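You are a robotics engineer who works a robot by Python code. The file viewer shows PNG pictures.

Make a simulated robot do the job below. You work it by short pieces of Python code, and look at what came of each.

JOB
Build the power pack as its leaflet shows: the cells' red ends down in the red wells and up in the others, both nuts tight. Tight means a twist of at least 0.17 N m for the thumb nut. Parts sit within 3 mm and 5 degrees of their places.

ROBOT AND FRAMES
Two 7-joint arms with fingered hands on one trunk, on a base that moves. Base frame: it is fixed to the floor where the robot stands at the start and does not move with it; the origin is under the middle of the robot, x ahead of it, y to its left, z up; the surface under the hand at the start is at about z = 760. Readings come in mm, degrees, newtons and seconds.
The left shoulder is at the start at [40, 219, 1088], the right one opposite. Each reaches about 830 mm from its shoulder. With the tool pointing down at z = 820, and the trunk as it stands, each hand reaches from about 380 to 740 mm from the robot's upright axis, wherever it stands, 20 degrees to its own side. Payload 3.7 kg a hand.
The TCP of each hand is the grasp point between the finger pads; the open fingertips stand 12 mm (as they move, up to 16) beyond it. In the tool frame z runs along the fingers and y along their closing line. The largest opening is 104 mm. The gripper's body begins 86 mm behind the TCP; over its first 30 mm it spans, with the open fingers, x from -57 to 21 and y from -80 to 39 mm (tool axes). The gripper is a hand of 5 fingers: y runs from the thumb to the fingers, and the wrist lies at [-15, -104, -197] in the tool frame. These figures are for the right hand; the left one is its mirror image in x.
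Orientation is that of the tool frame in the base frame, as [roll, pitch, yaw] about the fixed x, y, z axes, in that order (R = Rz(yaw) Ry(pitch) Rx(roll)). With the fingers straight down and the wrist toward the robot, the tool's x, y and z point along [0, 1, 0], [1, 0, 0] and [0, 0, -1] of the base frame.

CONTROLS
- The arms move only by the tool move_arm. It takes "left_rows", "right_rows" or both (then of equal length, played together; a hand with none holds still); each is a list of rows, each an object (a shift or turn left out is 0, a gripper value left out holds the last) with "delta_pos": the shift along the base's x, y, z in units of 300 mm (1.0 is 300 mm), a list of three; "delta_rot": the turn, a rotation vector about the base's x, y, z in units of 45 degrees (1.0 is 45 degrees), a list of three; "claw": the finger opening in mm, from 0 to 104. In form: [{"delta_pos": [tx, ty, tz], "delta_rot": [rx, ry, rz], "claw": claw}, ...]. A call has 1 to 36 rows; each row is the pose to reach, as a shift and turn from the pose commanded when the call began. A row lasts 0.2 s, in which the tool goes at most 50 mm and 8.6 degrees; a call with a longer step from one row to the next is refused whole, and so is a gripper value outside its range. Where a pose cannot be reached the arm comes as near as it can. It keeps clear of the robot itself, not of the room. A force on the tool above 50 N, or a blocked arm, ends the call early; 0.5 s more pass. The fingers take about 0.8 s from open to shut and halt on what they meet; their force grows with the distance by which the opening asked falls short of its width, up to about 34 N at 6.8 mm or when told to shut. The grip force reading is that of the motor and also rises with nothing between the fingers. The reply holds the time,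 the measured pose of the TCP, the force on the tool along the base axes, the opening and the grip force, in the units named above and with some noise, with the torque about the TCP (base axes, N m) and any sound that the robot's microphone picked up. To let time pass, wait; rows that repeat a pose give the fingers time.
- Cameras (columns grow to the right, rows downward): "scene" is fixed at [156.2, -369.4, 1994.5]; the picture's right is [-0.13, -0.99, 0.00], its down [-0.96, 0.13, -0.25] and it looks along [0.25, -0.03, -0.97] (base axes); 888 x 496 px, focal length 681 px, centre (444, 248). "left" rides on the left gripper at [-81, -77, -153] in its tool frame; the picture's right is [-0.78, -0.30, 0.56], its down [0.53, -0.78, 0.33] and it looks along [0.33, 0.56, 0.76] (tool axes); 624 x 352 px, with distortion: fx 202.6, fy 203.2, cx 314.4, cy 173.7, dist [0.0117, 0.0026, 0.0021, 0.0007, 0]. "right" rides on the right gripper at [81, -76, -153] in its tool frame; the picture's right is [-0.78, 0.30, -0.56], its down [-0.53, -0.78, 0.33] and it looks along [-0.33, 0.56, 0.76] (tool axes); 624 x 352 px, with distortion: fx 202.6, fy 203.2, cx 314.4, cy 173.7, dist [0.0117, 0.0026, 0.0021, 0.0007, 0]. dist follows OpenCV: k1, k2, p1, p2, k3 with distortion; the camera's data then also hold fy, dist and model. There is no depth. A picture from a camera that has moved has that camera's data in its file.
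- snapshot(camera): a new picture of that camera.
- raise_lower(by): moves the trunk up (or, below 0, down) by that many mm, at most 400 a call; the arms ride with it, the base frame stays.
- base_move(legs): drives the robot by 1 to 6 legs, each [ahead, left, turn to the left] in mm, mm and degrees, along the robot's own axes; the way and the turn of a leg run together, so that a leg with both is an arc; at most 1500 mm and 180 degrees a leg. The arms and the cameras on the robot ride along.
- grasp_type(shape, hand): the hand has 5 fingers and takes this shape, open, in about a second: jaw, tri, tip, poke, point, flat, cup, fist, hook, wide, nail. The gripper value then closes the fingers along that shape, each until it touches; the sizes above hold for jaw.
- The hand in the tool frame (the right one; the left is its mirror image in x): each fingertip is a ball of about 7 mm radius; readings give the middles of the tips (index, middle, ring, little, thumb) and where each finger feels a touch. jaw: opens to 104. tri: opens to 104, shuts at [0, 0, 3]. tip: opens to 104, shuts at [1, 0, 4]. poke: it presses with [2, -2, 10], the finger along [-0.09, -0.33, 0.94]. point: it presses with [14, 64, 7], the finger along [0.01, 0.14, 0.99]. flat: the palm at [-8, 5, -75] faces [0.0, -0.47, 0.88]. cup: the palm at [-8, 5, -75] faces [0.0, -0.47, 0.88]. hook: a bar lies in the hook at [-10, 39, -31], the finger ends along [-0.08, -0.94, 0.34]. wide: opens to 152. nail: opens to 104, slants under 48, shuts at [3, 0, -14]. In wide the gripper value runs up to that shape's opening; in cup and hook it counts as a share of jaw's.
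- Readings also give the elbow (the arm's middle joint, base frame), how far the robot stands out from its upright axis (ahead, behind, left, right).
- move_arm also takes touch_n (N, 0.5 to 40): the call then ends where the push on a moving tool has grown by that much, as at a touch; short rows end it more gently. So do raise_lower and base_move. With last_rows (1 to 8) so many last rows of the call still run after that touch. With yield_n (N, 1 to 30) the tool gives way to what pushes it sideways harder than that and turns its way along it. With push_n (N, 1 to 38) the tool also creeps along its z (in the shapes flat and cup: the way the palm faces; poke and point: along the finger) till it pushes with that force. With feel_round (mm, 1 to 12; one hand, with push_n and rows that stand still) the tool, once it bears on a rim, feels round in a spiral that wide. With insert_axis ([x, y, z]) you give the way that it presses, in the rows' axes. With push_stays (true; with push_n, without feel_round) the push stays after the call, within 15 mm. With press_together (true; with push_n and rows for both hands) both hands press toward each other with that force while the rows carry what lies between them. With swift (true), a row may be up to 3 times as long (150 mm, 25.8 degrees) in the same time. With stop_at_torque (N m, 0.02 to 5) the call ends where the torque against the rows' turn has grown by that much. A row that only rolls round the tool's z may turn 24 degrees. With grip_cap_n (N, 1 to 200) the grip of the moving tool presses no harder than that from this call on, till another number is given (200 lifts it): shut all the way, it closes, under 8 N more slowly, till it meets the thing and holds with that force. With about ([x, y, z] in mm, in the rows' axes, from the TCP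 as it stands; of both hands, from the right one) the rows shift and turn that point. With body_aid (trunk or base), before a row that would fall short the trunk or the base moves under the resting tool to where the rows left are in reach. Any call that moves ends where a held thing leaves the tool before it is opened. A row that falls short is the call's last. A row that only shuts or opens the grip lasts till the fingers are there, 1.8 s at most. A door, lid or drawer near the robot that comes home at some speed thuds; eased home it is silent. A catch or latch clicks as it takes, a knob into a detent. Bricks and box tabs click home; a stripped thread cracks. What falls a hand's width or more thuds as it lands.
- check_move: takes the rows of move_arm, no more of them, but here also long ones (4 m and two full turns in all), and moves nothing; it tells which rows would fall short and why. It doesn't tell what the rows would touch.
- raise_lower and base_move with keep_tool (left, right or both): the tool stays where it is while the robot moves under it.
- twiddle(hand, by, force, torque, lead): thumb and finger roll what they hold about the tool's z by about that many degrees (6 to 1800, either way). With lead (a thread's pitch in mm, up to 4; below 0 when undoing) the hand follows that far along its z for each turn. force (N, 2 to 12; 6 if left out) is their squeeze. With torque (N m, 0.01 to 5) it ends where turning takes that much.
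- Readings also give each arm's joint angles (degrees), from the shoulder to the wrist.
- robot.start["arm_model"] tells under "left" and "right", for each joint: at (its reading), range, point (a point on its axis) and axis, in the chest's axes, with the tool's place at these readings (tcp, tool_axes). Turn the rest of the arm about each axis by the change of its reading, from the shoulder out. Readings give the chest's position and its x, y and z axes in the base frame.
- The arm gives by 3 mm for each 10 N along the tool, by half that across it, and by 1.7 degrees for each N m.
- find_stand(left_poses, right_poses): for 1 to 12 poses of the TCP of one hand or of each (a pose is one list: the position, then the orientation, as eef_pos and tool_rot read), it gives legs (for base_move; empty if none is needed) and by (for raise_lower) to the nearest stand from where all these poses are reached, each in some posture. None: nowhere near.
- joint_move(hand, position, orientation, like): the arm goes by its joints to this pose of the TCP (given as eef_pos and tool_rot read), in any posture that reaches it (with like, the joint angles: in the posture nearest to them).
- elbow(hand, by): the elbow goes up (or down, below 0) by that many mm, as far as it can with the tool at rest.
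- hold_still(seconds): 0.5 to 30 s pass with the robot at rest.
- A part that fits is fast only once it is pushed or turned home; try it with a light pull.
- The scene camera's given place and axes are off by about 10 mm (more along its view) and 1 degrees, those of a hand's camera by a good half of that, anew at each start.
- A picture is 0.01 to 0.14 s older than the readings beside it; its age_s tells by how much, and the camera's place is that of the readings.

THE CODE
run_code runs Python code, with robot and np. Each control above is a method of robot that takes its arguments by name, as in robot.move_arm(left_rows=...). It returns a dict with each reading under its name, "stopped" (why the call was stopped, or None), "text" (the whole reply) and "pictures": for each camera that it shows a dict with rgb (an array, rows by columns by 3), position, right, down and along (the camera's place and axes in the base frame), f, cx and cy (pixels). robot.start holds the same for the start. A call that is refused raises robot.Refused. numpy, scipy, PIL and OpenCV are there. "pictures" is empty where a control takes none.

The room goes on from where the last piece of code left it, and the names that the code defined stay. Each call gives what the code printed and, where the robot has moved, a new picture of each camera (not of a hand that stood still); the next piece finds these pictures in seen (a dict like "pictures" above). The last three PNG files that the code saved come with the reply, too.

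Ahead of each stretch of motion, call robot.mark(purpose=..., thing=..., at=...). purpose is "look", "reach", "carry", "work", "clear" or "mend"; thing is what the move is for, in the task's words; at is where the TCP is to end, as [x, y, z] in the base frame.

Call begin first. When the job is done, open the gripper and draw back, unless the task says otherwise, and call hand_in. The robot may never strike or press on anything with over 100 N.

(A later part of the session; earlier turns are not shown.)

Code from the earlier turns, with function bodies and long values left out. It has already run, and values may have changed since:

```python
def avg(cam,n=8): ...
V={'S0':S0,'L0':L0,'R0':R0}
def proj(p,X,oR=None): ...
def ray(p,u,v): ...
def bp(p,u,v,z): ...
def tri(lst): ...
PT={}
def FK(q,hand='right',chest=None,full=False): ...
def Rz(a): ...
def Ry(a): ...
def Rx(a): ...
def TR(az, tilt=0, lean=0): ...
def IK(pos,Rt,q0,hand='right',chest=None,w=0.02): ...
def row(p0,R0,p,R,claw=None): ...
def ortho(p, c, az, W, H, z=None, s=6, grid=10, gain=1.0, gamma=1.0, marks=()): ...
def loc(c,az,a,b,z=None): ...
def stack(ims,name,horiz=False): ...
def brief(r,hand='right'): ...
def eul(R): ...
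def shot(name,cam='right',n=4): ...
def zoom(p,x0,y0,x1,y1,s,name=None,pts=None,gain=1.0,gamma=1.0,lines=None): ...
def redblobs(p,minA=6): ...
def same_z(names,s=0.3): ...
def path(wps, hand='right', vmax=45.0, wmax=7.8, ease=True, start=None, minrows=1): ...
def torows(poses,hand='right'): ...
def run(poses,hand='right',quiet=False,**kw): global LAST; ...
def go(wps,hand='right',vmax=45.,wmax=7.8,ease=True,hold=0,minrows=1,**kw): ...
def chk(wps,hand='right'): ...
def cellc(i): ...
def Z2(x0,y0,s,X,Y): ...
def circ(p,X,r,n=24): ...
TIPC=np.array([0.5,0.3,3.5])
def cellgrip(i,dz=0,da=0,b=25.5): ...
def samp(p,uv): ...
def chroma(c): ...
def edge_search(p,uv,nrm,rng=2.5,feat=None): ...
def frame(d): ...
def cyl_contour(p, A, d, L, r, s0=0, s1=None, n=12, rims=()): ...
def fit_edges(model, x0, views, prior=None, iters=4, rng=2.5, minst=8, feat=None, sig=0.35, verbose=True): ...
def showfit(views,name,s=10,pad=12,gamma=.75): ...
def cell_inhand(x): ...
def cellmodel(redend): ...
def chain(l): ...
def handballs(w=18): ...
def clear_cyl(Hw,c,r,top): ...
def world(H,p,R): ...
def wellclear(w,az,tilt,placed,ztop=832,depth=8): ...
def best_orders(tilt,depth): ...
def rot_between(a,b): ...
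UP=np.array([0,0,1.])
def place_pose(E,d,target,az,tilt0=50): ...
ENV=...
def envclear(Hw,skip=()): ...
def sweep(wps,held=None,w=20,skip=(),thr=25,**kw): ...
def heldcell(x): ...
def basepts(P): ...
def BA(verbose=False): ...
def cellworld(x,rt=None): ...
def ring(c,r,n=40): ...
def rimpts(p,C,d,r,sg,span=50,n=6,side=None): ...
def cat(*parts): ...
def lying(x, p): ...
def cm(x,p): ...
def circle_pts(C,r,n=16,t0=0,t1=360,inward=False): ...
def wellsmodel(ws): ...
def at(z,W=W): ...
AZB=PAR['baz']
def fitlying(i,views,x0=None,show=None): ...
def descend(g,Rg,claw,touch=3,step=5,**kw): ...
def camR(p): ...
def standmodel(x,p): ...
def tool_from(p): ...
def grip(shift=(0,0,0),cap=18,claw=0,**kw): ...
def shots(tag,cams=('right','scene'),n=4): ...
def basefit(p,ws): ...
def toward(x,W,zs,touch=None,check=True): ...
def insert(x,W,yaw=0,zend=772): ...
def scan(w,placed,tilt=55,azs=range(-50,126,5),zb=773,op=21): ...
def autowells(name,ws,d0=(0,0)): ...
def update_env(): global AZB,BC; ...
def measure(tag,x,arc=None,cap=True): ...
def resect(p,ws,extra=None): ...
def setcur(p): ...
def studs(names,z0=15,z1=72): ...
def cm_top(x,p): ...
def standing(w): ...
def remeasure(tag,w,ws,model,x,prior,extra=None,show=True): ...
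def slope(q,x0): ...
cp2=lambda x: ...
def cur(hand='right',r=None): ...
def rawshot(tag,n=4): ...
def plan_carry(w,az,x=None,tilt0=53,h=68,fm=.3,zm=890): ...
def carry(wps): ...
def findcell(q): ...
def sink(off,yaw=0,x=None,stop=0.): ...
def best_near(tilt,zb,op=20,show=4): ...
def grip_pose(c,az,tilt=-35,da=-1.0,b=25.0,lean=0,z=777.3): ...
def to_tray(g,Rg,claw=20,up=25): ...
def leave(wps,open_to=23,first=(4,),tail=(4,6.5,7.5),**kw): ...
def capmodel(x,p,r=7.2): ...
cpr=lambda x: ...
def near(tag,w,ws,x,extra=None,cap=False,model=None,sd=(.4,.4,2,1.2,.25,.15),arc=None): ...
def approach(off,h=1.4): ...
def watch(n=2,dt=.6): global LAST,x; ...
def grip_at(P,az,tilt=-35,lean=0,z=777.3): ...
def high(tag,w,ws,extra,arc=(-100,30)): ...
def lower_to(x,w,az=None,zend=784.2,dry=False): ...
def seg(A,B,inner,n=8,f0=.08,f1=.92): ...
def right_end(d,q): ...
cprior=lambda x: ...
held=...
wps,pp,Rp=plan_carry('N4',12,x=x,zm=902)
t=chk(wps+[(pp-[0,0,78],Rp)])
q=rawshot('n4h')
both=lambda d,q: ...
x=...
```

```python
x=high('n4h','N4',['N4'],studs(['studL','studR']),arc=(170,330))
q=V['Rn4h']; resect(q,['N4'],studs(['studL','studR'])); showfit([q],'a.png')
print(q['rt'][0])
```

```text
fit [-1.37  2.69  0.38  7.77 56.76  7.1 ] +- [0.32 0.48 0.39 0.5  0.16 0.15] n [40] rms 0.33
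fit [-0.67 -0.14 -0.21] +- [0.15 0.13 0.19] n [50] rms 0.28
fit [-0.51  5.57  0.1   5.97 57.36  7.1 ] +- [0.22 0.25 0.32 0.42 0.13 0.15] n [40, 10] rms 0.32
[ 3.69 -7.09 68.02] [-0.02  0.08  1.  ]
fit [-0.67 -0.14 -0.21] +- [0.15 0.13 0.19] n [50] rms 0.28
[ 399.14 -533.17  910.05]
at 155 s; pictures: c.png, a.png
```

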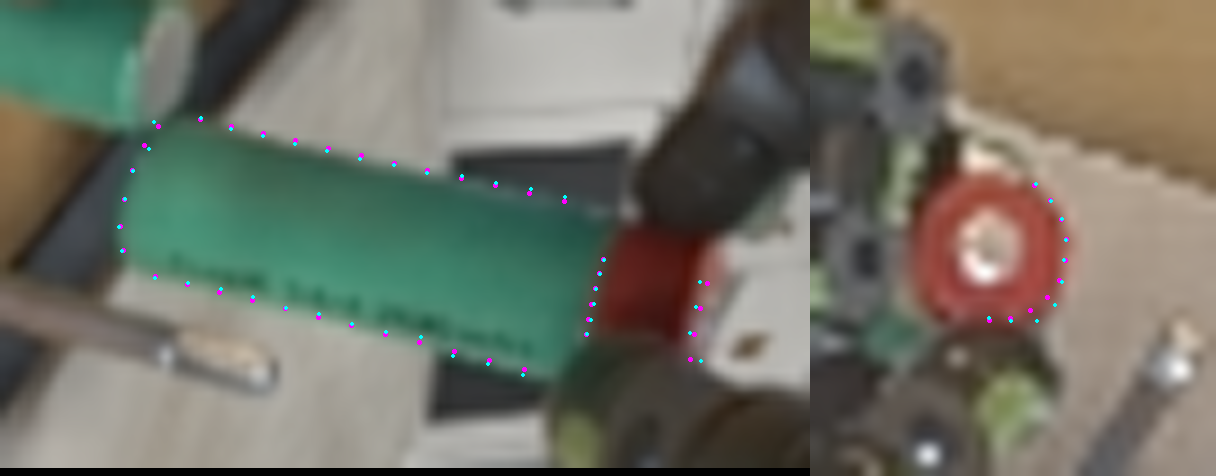

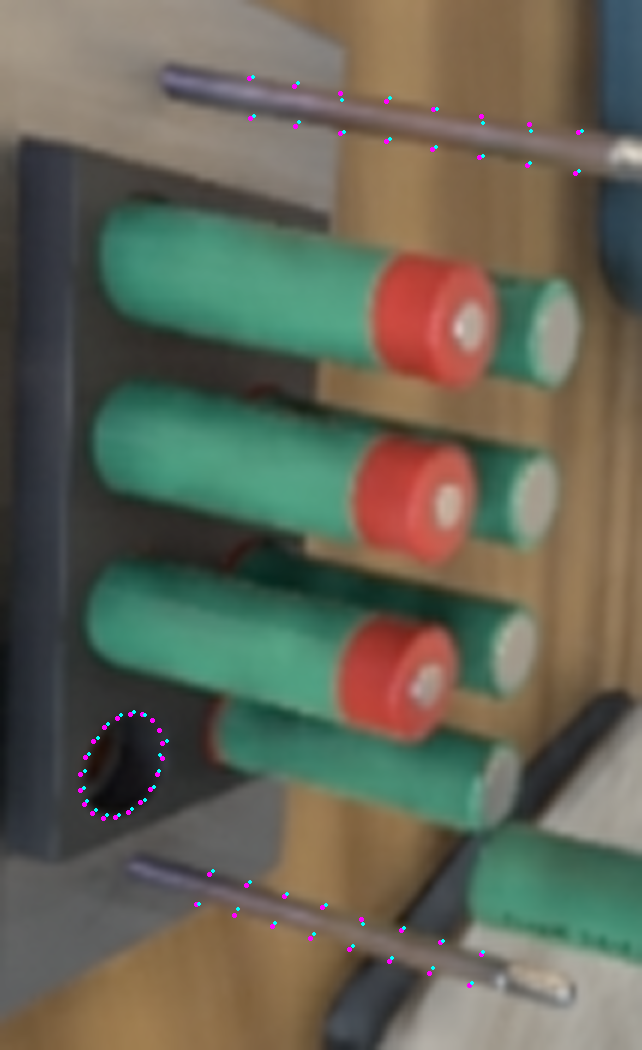

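```python
S=V['Sn4h']; 
x=fit_edges(cm,x,[q],lambda x:(x-[-1.2,3.3,0,7,57,7.1])/np.array([.5,.3,2,1.5,1,.15]),iters=4,rng=2)
lower_to(x,'N4',az=11,zend=784.5)
x,q,off=near('n4a','N4',[],x,lambda d,q:studs(['studL','studR'],8,72)(d,q),cap=True,arc=(170,330),sd=(.5,.6,2,1.5,.3,.15))
```

```text
fit [-1.17  3.36  0.31  7.33 56.9   7.1 ] +- [0.24 0.29 0.35 0.43 0.13 0.15] n [40] rms 0.32
{'F4': 7.4, 'F3': -1.0, 'F2': 8.9, 'N2': 7.4, 'N3': -1.0}
every row is in reach
t 157.4 stopped: None | pos [395.6, -533.2, 845.9] rot [180.0, 47.4, 100.7] F [-0.5, 0.4, -1.2] T [-0.01, 0.04, 0.01] w 11.9 gf 5.7
  q [107.0, 99.2, -126.7, 125.1, 15.5, -59.0, 26.8] tips [0.5, 11.5, 4.0] [1.3, -14.5, 3.2] chest [0.7, -2.2, 1091.2]
  >> right_touch: [[-0.8, 7.1, 5.3], -, -, -, [0.3, -8.7, 3.9]]
  >> right joints allow a turn about the tool's z of: [80.0, -220.0]
fit [-0.96 -0.96 -0.  ] +- [0.18 0.14 0.7 ] n [30] rms 0.34
fit [-1.37  3.32 -0.38  7.72 56.78  7.1 ] +- [0.25 0.43 0.33 0.44 0.13 0.15] n [39, 10] rms 0.39
   TCP [ 397.74 -532.13  845.35] offset [-0.46  0.92  3.08] [0.01 0.   1.  ]
at 157 s; pictures: scene, right, a.png, b.png
```

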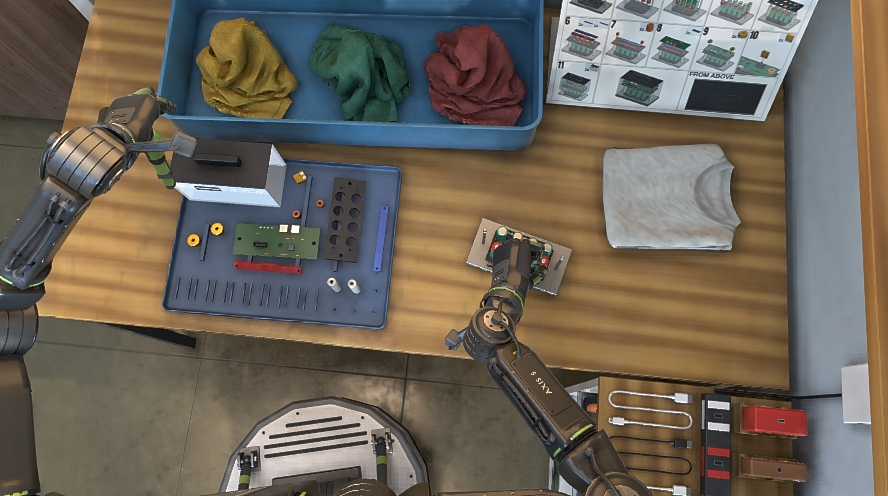

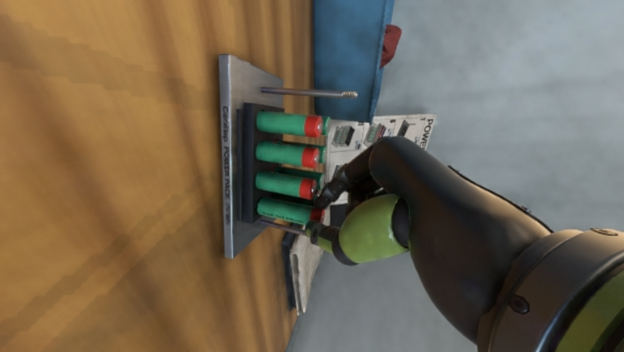

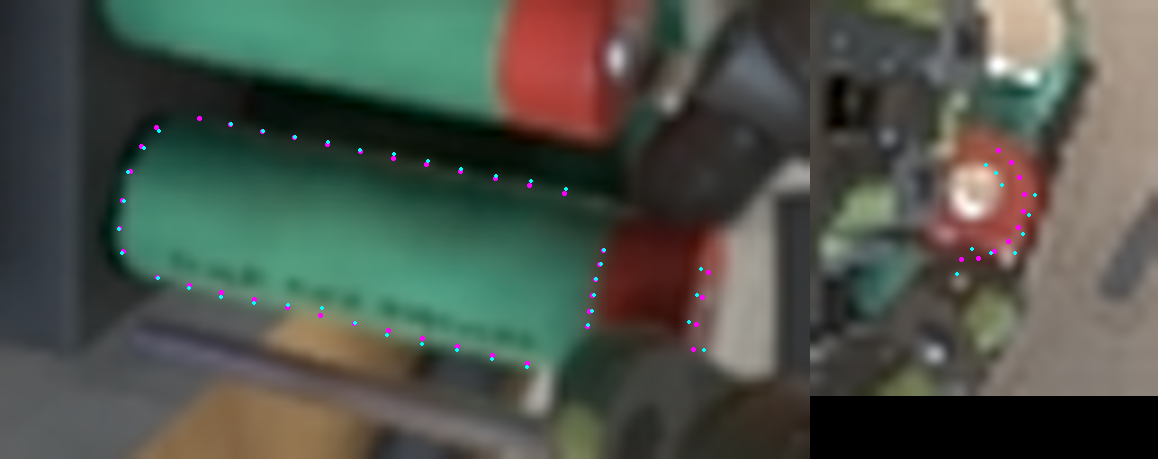

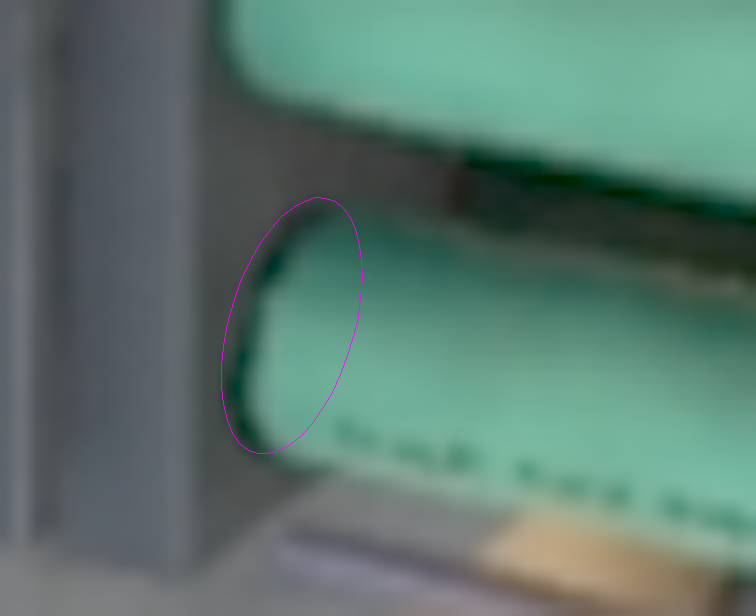

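```python
def ex4(d,q):
    eb=loc([0,0,0],AZB,0,1)
    parts=studs(['studL'],8,72)(d,q)+studs(['studR'],4,50)(d,q)
    parts.append(seg(PT['hNL']+d,PT['hNR']+d,5*eb,14,.05,.95))
    for w in ('N1','N2','N3'): parts.append(rimpts(q,PT['w'+w]+d,UP,9.15,-1,side=1))
    return parts
q=V['Rn4a']; S=V['Sn4a']; resect(q,[],ex4); showfit([q],'b.png'); setcur(q); S['rt']=q['rt']
for x0 in ([-.6,5.4,0,6,57.3,7.1],):
    x2=fit_edges(cm,x0,[q,S],lambda x:(x-x0)/np.array([.7,1.5,2,2,.5,.15]),iters=4,rng=1.5); showfit([q,S],'a.png',s=14)
    print(cellworld(x2)[0]-PT['wN4'],cellworld(x2)[1])
x1=fit_edges(cm,x,[q],lambda y:(y-x)/np.array([.5,.4,2,2,.5,.15]),iters=4,rng=1.5); print(cellworld(x1)[0]-PT['wN4'],cellworld(x1)[1])
```

```text
fit [-1.01 -0.98  0.66] +- [0.16 0.13 0.15] n [64] rms 0.31
fit [-0.88  5.68 -0.33  6.35 57.26  7.1 ] +- [0.22 0.32 0.33 0.41 0.13 0.15] n [39, 10] rms 0.35
[0.29 0.07 1.65] [ 0.01 -0.02  1.  ]
fit [-1.23  3.13 -0.64  7.9  56.74  7.1 ] +- [0.26 0.37 0.36 0.44 0.13 0.15] n [39] rms 0.31
[-0.52  0.92  2.5 ] [0.01 0.01 1.  ]
at 157 s; pictures: b.png, a.png
```

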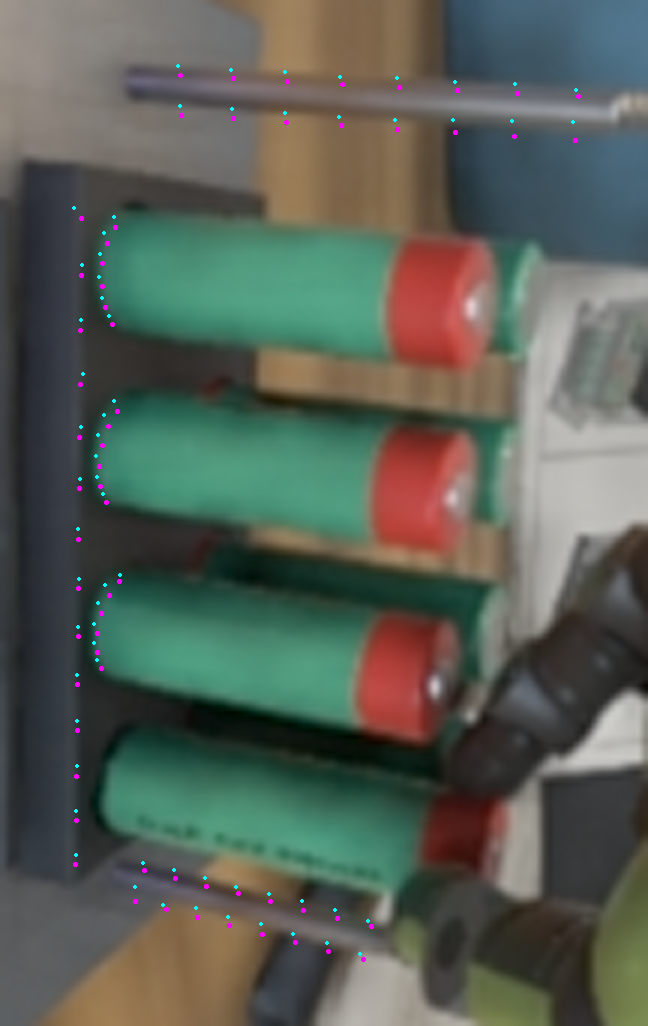

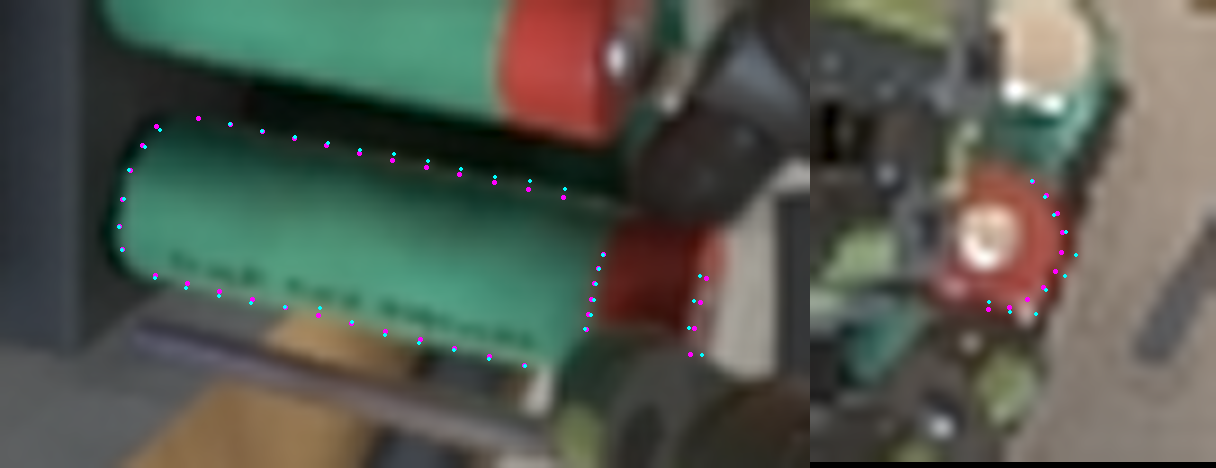

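```python
x=(x1+x2)/2
r=sink(np.array([-0.1,0.45,2.0]),x=x,stop=3)
q=rawshot('n4b'); zoom(q,220,130,380,260,8,'a.png',gamma=.6)
```

```text
t 159.1 stopped: stopped in row 6 (right hand): the force on the tool changed by as much as was asked; the commanded pose now lies on the row's line, as far along as the tool got | pos [399.0, -533.4, 844.8] rot [180.0, 47.4, 100.7] F [0.5, 0.0, -0.3] T [0.01, 0.03, 0.0] w 12.8 gf 5.8
  q [106.7, 98.8, -126.8, 124.7, 15.3, -58.7, 27.3] tips [1.6, 11.1, 3.8] [1.3, -14.5, 3.2] chest [0.8, -2.4, 1091.1]
  >> right_touch: [[-0.7, 6.9, 4.5], -, -, -, [0.1, -9.7, 3.5]]
  >> right joints allow a turn about the tool's z of: [80.0, -220.0]
  >> stopped in row 6 (right hand): the force on the tool changed by as much as was asked; the commanded pose now lies on the row's line, as far along as the tool got
end over the rim: 1.0401609331913733
at 159 s; pictures: scene, a.png
```

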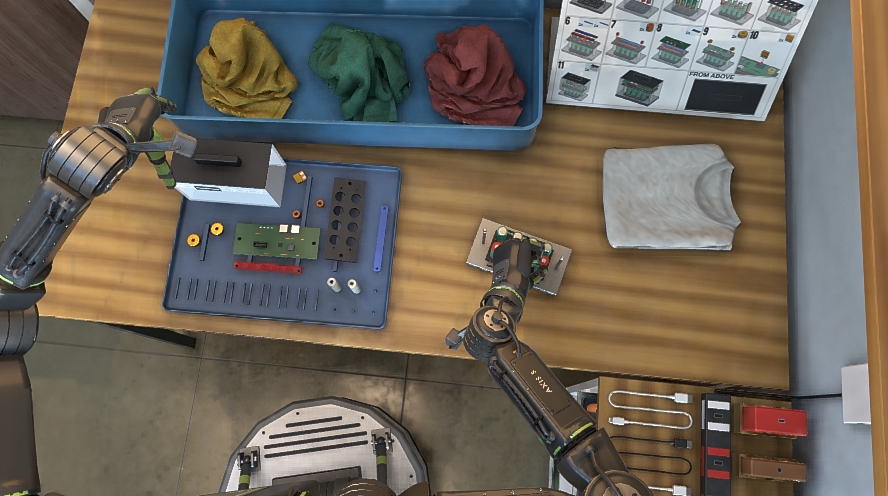

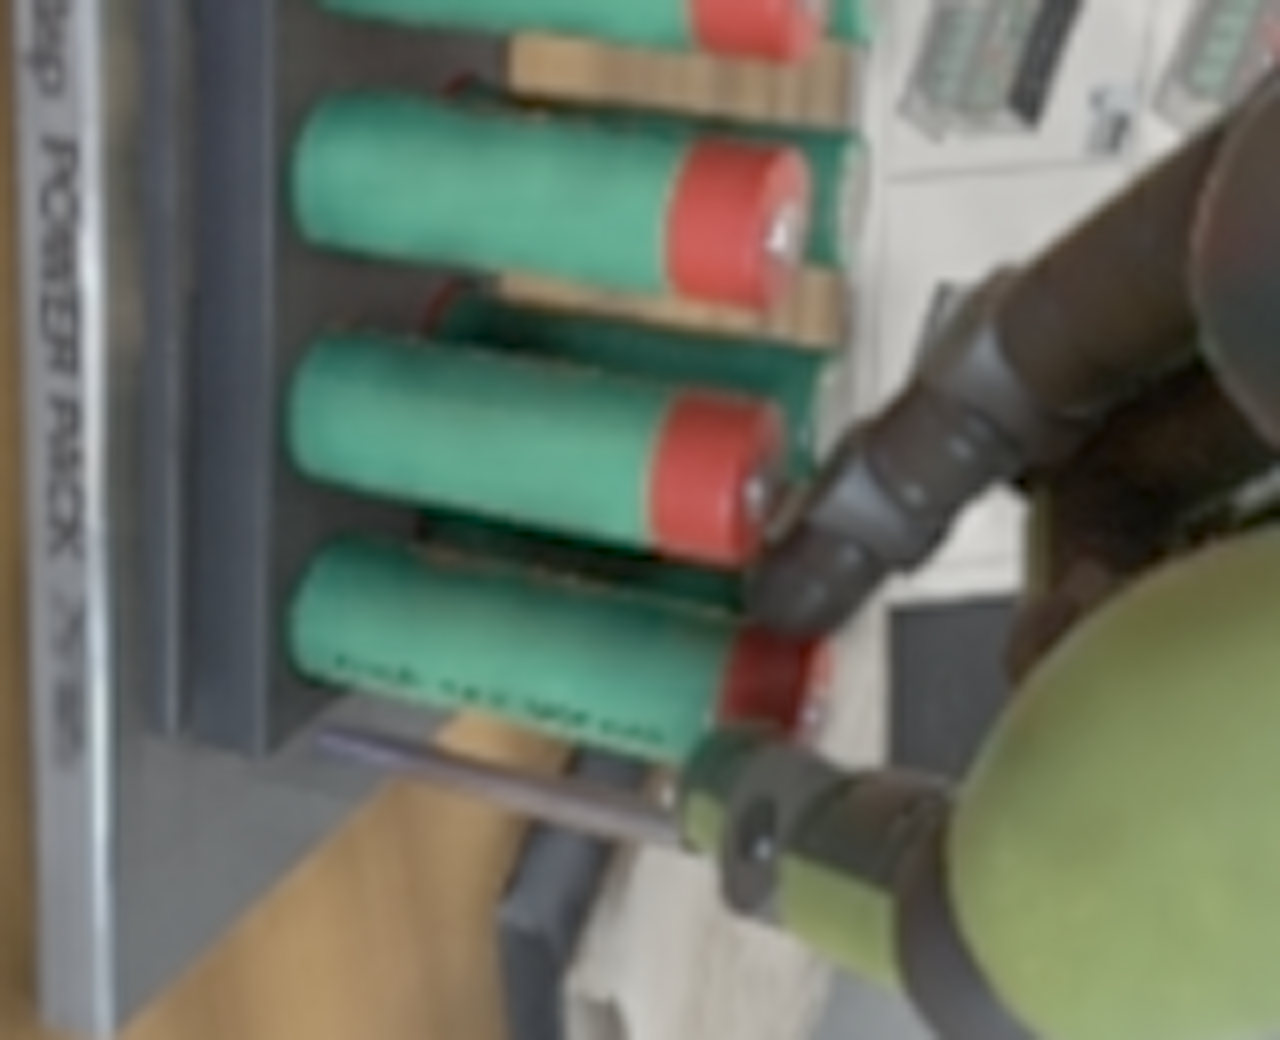

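```python
vv=shots('n4b',('right','scene'),n=8); q,S=vv; resect(q,[],ex4); setcur(q); S['rt']=q['rt']; S['cap']=True; S['arc']=(170,330)
x0=np.array([-.6,5.4,0,6,57.3,7.1])
x2=fit_edges(cm,x0,[q,S],lambda x:(x-x0)/np.array([.7,1.5,2,2,.8,.15]),iters=4,rng=1.5); showfit([q,S],'a.png',s=14)
print(cellworld(x2)[0]-PT['wN4'],cellworld(x2)[1])
x1=fit_edges(cm,x,[q],lambda y:(y-[-1.2,3.2,0,7.7,56.8,7.1])/np.array([.5,.4,2,2,.8,.15]),iters=4,rng=1.5); print(cellworld(x1)[0]-PT['wN4'],cellworld(x1)[1], q['rt'][0],q['position'])
u,v=proj(q,PT['wN4'])[0].astype(int); a=zoom(q,u-16,v-46,u+26,v+22,14,gamma=.45); b=zoom(q,u-16,v-46,u+26,v+22,14,gamma=.45,lines=[ring(PT['wN4'],9.4),ring(PT['wN3'],9.4)]); stack([a,b],'b.png',True)
```

```text
fit [-0.7  -0.58  0.04] +- [0.15 0.12 0.14] n [64] rms 0.25
fit [-0.76  5.25 -0.6   5.32 57.43  7.1 ] +- [0.23 0.3  0.36 0.44 0.13 0.15] n [37, 10] rms 0.35
[ 1.21  0.6  -0.27] [ 0.02 -0.04  1.  ]
fit [-1.23  3.05 -0.87  6.95 56.95  7.1 ] +- [0.27 0.37 0.37 0.45 0.14 0.15] n [38] rms 0.33
[0.4  0.99 0.46] [ 0.02 -0.01  1.  ] [ 399.17 -532.89  842.84] [ 292.5 -383.1  886.2]
at 159 s; pictures: a.png, b.png
```

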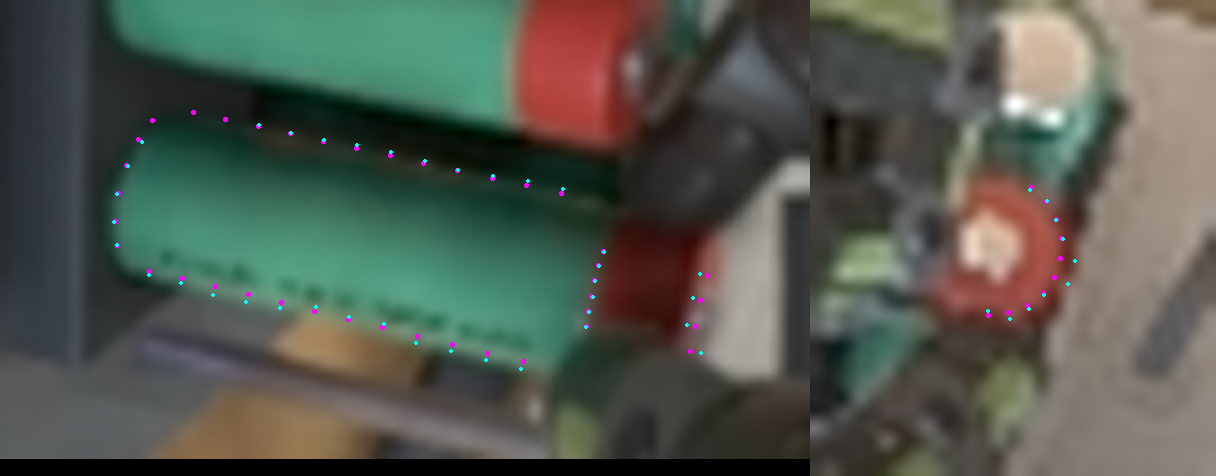

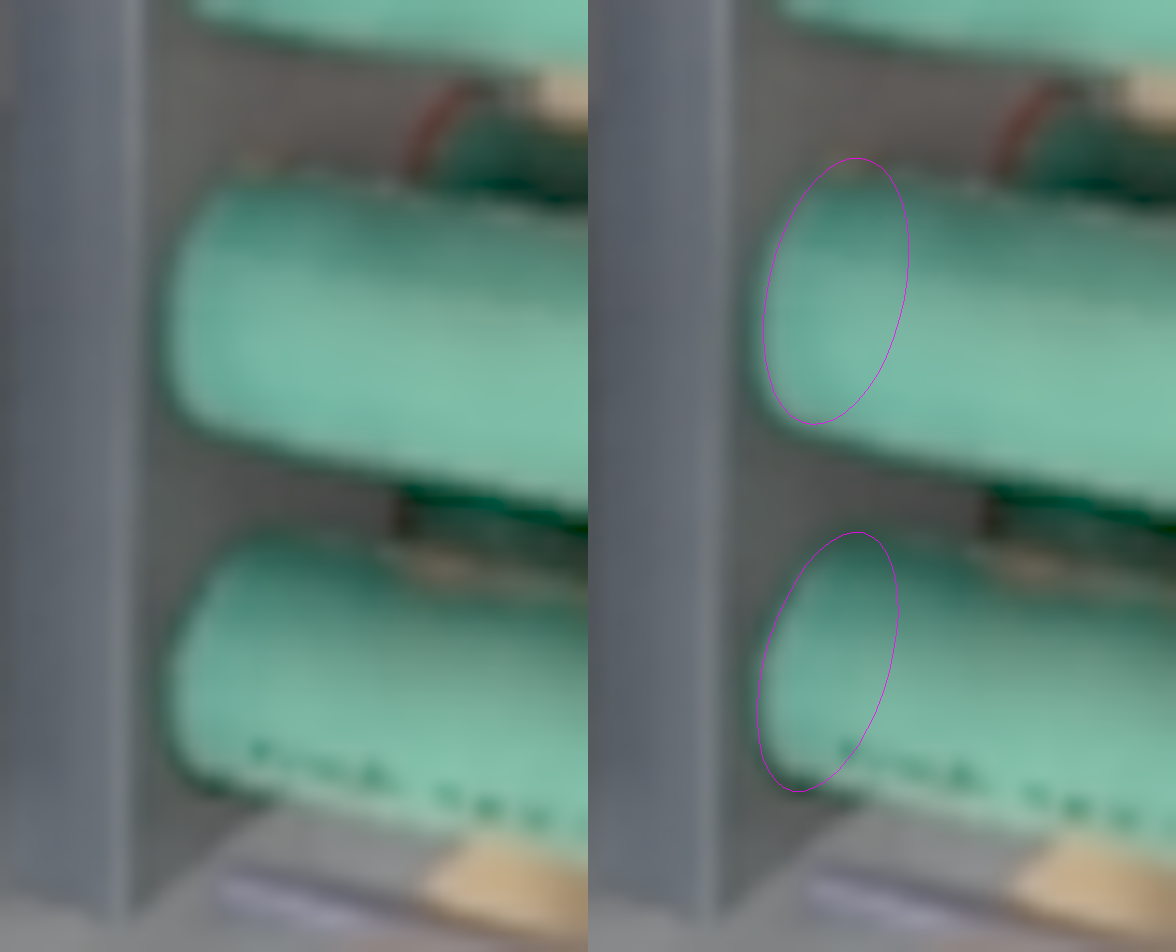

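```python
def meas4(tag):
    vv=shots(tag,('right','scene'),n=6); q,S=vv; resect(q,[],ex4); setcur(q); S['rt']=q['rt']; S['cap']=True; S['arc']=(170,330)
    x0=np.array([-.6,5.4,0,6,57.3,7.1])
    x2=fit_edges(cm,x0,[q,S],lambda x:(x-x0)/np.array([.7,1.5,2,2,.8,.15]),iters=4,rng=1.5)
    x1=fit_edges(cm,x,[q],lambda y:(y-[-1.2,3.2,0,7.7,56.8,7.1])/np.array([.5,.4,2,2,.8,.15]),iters=4,rng=1.5)
    o2,o1=[cellworld(y)[0]-PT['wN4'] for y in (x2,x1)]; print(o2,o1,q['rt'][0])
    u,v=proj(q,PT['wN4'])[0].astype(int); a=zoom(q,u-16,v-46,u+26,v+22,12,gamma=.45); b=zoom(q,u-16,v-46,u+26,v+22,12,gamma=.45,lines=[ring(PT['wN4'],9.4),ring(PT['wN3'],9.4)]); stack([a,b],'b.png',True)
    return (x1+x2)/2,(o1+o2)/2
p,R=cur(); s=np.array([-1.1,-0.9,0])
r=run([(p+[0,0,1.6],R,None),(p+s+[0,0,1.8],R,None),(p+s+[0,0,.9],R,None)])
x,off=meas4('n4c')
```

```text
t 160.2 stopped: None | pos [396.2, -534.6, 844.5] rot [-180.0, 47.6, 100.7] F [0.0, -1.1, -0.5] T [0.01, 0.01, -0.01] w 12.8 gf 5.4
  q [105.0, 99.1, -125.5, 124.7, 14.8, -58.3, 27.7] tips [0.5, 12.7, 4.3] [1.3, -14.5, 3.2] chest [1.2, -2.8, 1092.1]
  >> right_touch: [[0.0, 6.7, 5.2], -, -, -, [-0.4, -7.5, 3.8]]
  >> right joints allow a turn about the tool's z of: [80.0, -220.0]
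fit [-0.88 -0.7  -0.37] +- [0.17 0.13 0.15] n [63] rms 0.27
fit [-0.36  5.96 -0.14  5.71 57.24  7.1 ] +- [0.21 0.31 0.3  0.4  0.13 0.15] n [39, 10] rms 0.32
fit [-1.39  3.13  0.33  7.43 56.64  7.1 ] +- [0.26 0.37 0.35 0.43 0.14 0.15] n [39] rms 0.3
[ 0.27 -1.57  0.75] [-0.49 -0.61  1.7 ] [ 397.12 -534.11  843.77]
at 160 s; pictures: scene, b.png
```

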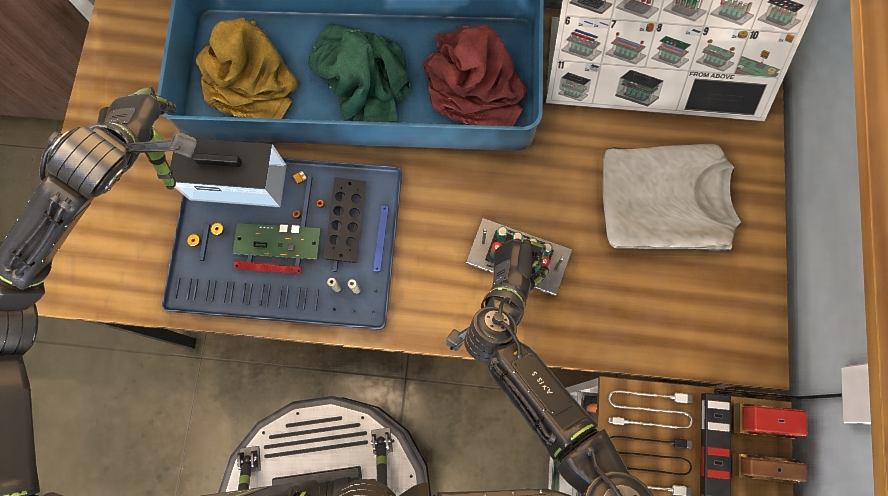

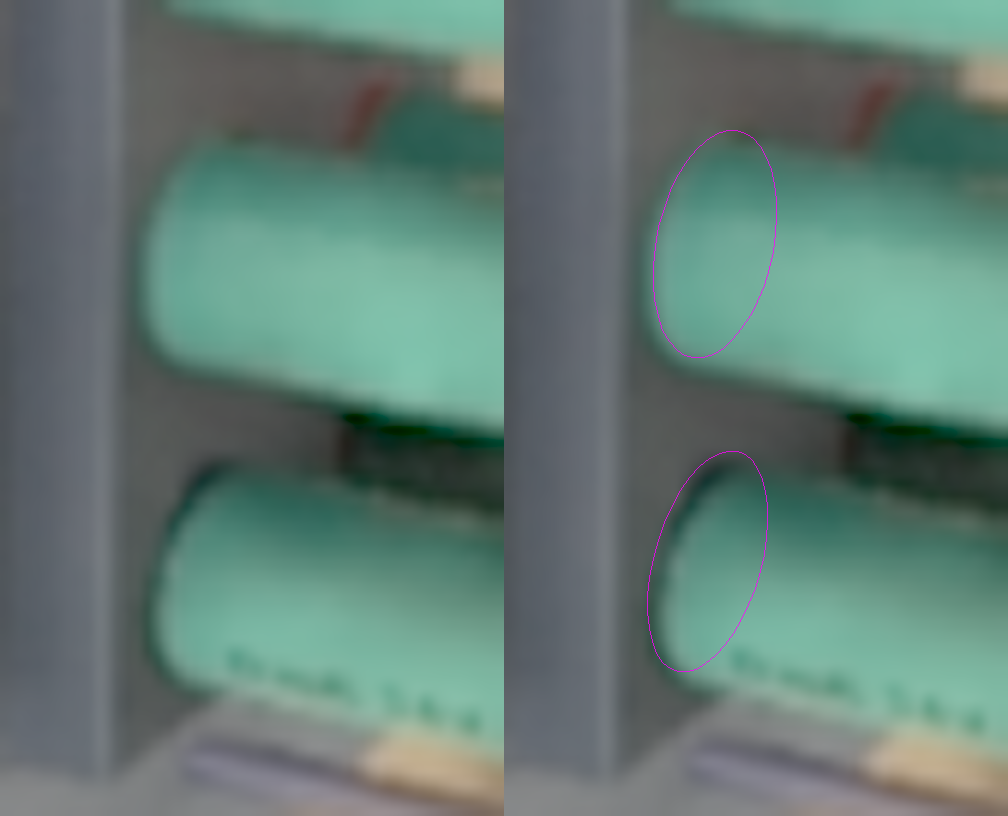

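```python
r=sink(np.array([0.0,-0.7,1.2]),x=x,stop=3)
x,off=meas4('n4d')
```

```text
t 162.7 stopped: stopped in row 8 (right hand): the force on the tool changed by as much as was asked; the commanded pose now lies on the row's line, as far along as the tool got | pos [394.6, -534.7, 837.3] rot [179.9, 47.4, 100.6] F [-0.3, 0.1, 0.9] T [0.01, -0.03, 0.03] w 12.8 gf 5.6
  q [104.2, 98.4, -126.4, 124.1, 13.4, -57.8, 29.5] tips [0.5, 12.7, 4.3] [1.3, -14.5, 3.2] chest [1.1, -2.6, 1092.1]
  >> right_touch: [[1.0, 7.1, 3.7], -, -, -, [-0.2, -7.0, 3.2]]
  >> right joints allow a turn about the tool's z of: [80.0, -220.0]
  >> stopped in row 8 (right hand): the force on the tool changed by as much as was asked; the commanded pose now lies on the row's line, as far along as the tool got
end over the rim: -5.450972424035626
fit [-0.96  0.35  0.44] +- [0.16 0.13 0.14] n [64] rms 0.34
fit [-0.95  5.67  2.    8.56 56.52  7.1 ] +- [0.22 0.31 0.39 0.54 0.14 0.15] n [36, 10] rms 0.39
fit [-1.16  3.16  1.18 10.62 56.1   7.1 ] +- [0.26 0.37 0.38 0.53 0.15 0.15] n [37] rms 0.36
[ 2.69 -3.28 -5.71] [ 1.58 -3.   -4.91] [ 397.68 -533.74  836.55]
at 163 s; pictures: scene, right, b.png
```

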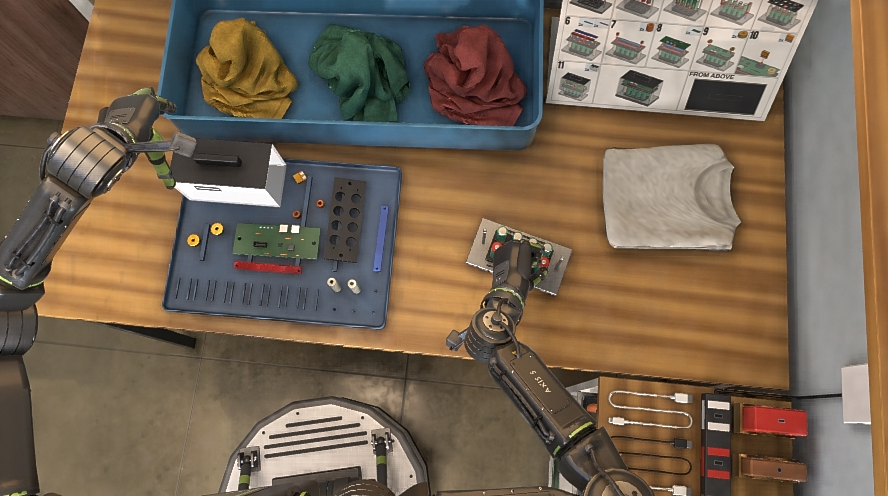

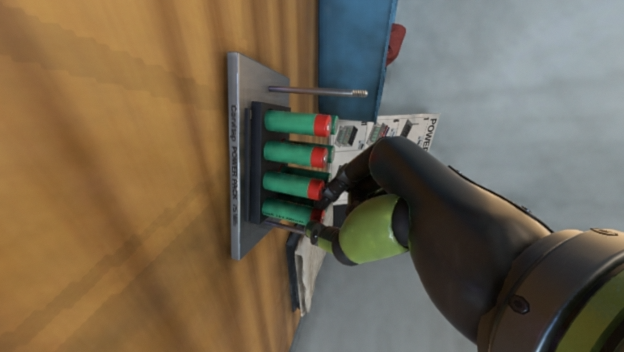

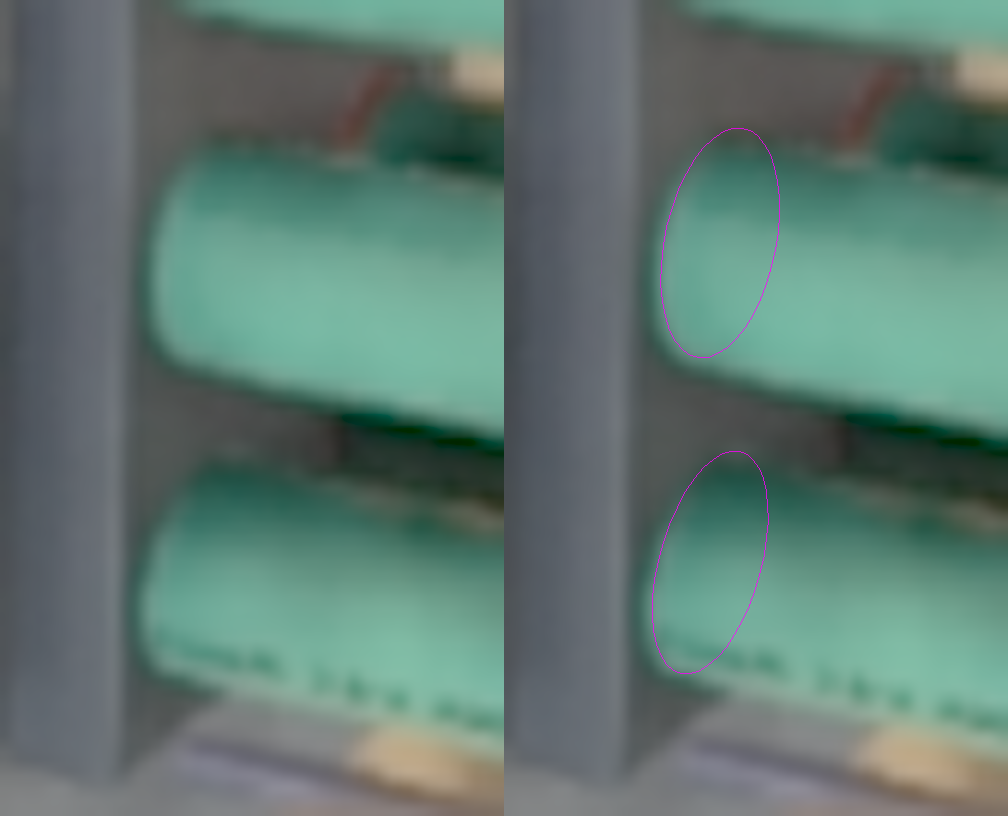

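```python
ENV['N4']=('c',PT['wN4'],9,838)
S=shots('t0',('scene',),n=8)[0]
TB={}
for n in ('tubeA','tubeB'):
    def m(x,p):
        c=np.array(x[:3]); return cat(circle_pts(c,x[3],20),circle_pts(c,x[4],12))
    x0=np.r_[PT[n],8,3.6]
    vs=[V['Rc8'],V['Rc8d'],V['Rc8g'],S]
    y=fit_edges(m,x0,vs,lambda x:(x-x0)/[5,5,5,2,2],iters=5,rng=2.2); TB[n]=y; showfit(vs,n+'.png',s=12)
zoom(V['Rc8d'],215,235,325,352,9,'a.png',gamma=.7)
```

```text
fit [ 419.07 -170.46  822.33    7.3     3.17] +- [0.07 0.06 0.48 0.05 0.06] n [32, 32, 32, 32] rms 0.44
fit [ 410.96 -205.22  821.14    7.33    3.28] +- [0.07 0.07 0.36 0.04 0.05] n [32, 27, 29, 32] rms 0.43
at 163 s; pictures: tubeA.png, tubeB.png, a.png
```

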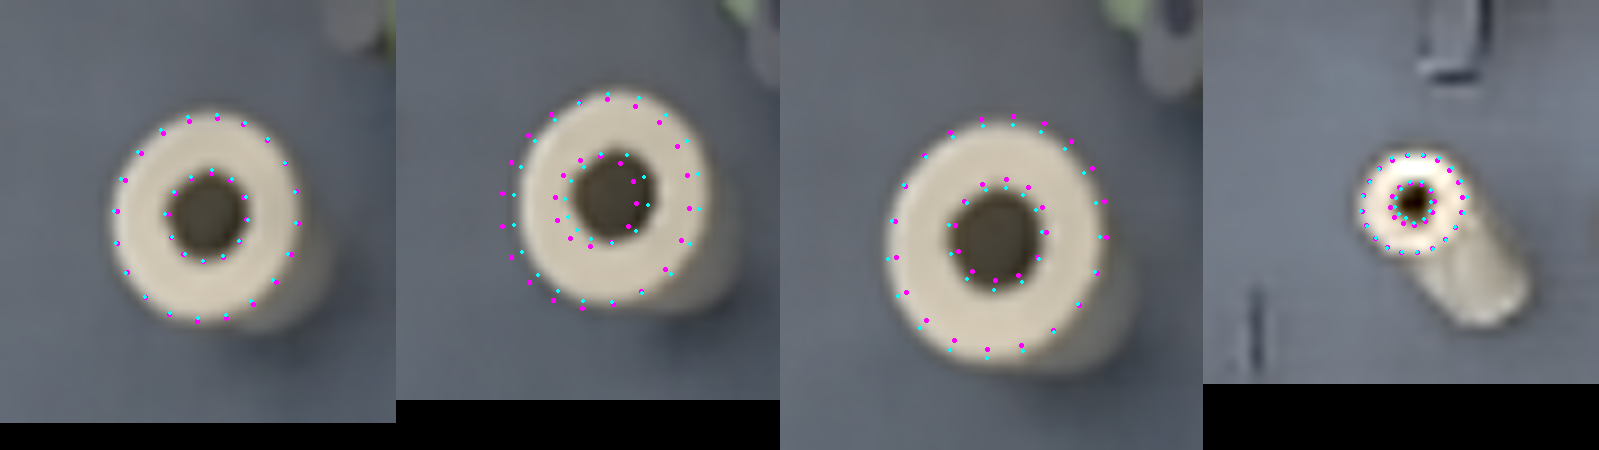

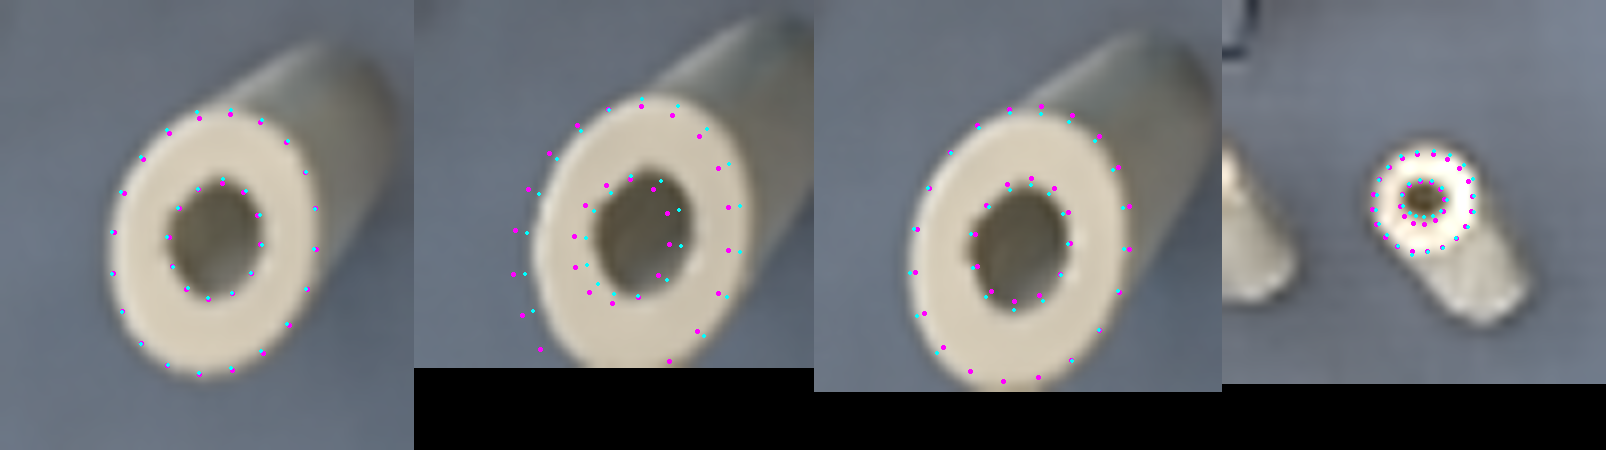

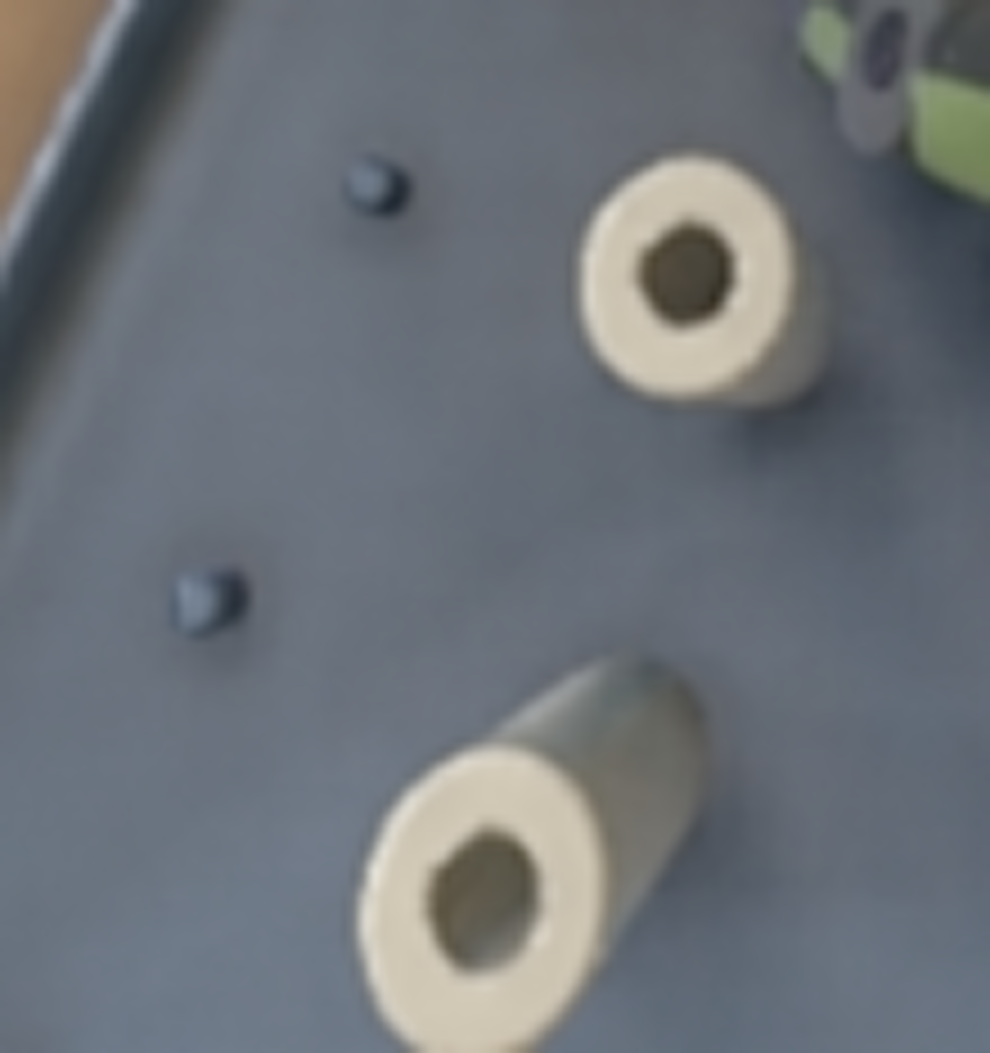

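```python
ims=[]
for k in ('Rn4h','Rn4a','Rn4b','Rn4c','Rn4d'):
    p=V[k]; u,v=proj(p,PT['studL']-[0,0,8])[0].astype(int); ims.append(zoom(p,u-20,v-9,u+16,v+9,22,gamma=.8))
stack(ims,'a.png',False)
ENV['tubeA']=('c',TB['tubeA'][:3],7.5,822); ENV['tubeB']=('c',TB['tubeB'][:3],7.5,822)
cells=['F1','F2','F3','F4','N1','N2','N3','N4']
def scan2(st,tilt,zt=821,op=19,azs=range(-90,181,10)):
    H=handballs(op); out=[]
    for az in azs:
        R=TR(az,tilt); p=np.r_[PT[st][:2],zt]-R@TIPC; Hw=world(H,p,R)
        cc=min(clear_cyl(Hw,PT['w'+k],9,837.5) for k in cells); cs=min(clear_cyl(Hw,PT[s],3,863) for s in ('studL','studR'))
        if cc>2:
            m=max([(lambda o:o[3] if o[1]<2 and o[2]<1 else -99)(IK(p,R,np.array(q0,float))) for q0 in ([65,30,-65,75,112,-82,-30],[105,98,-126,124,15,-58,27],[93,96,-116,77,164,-66,-171],[60,40,-60,90,30,-60,30])])
            out.append('%d:%d/%d(%d)'%(az,cc,cs,m))
    print(st,tilt,' '.join(out))
for st in ('studL','studR'):
    for tl in (60,-30): scan2(st,tl)
```

```text
studL 60 -60:4/6(4) -50:6/6(5) -40:8/6(6) -30:11/6(6) -20:8/6(7) -10:5/6(10) 0:2/6(25)
studL -30 130:4/6(-99) 140:7/6(-99) 150:10/6(0) 160:9/6(0) 170:7/6(0) 180:4/6(3)
studR 60 120:4/6(3) 130:6/6(-99) 140:8/6(-99) 150:11/6(-99) 160:8/6(-99) 170:5/6(-99) 180:2/6(-99)
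studR -30 -50:4/6(41) -40:7/6(47) -30:10/6(46) -20:9/6(45) -10:7/6(42) 0:4/6(38)
at 163 s; pictures: a.png
```

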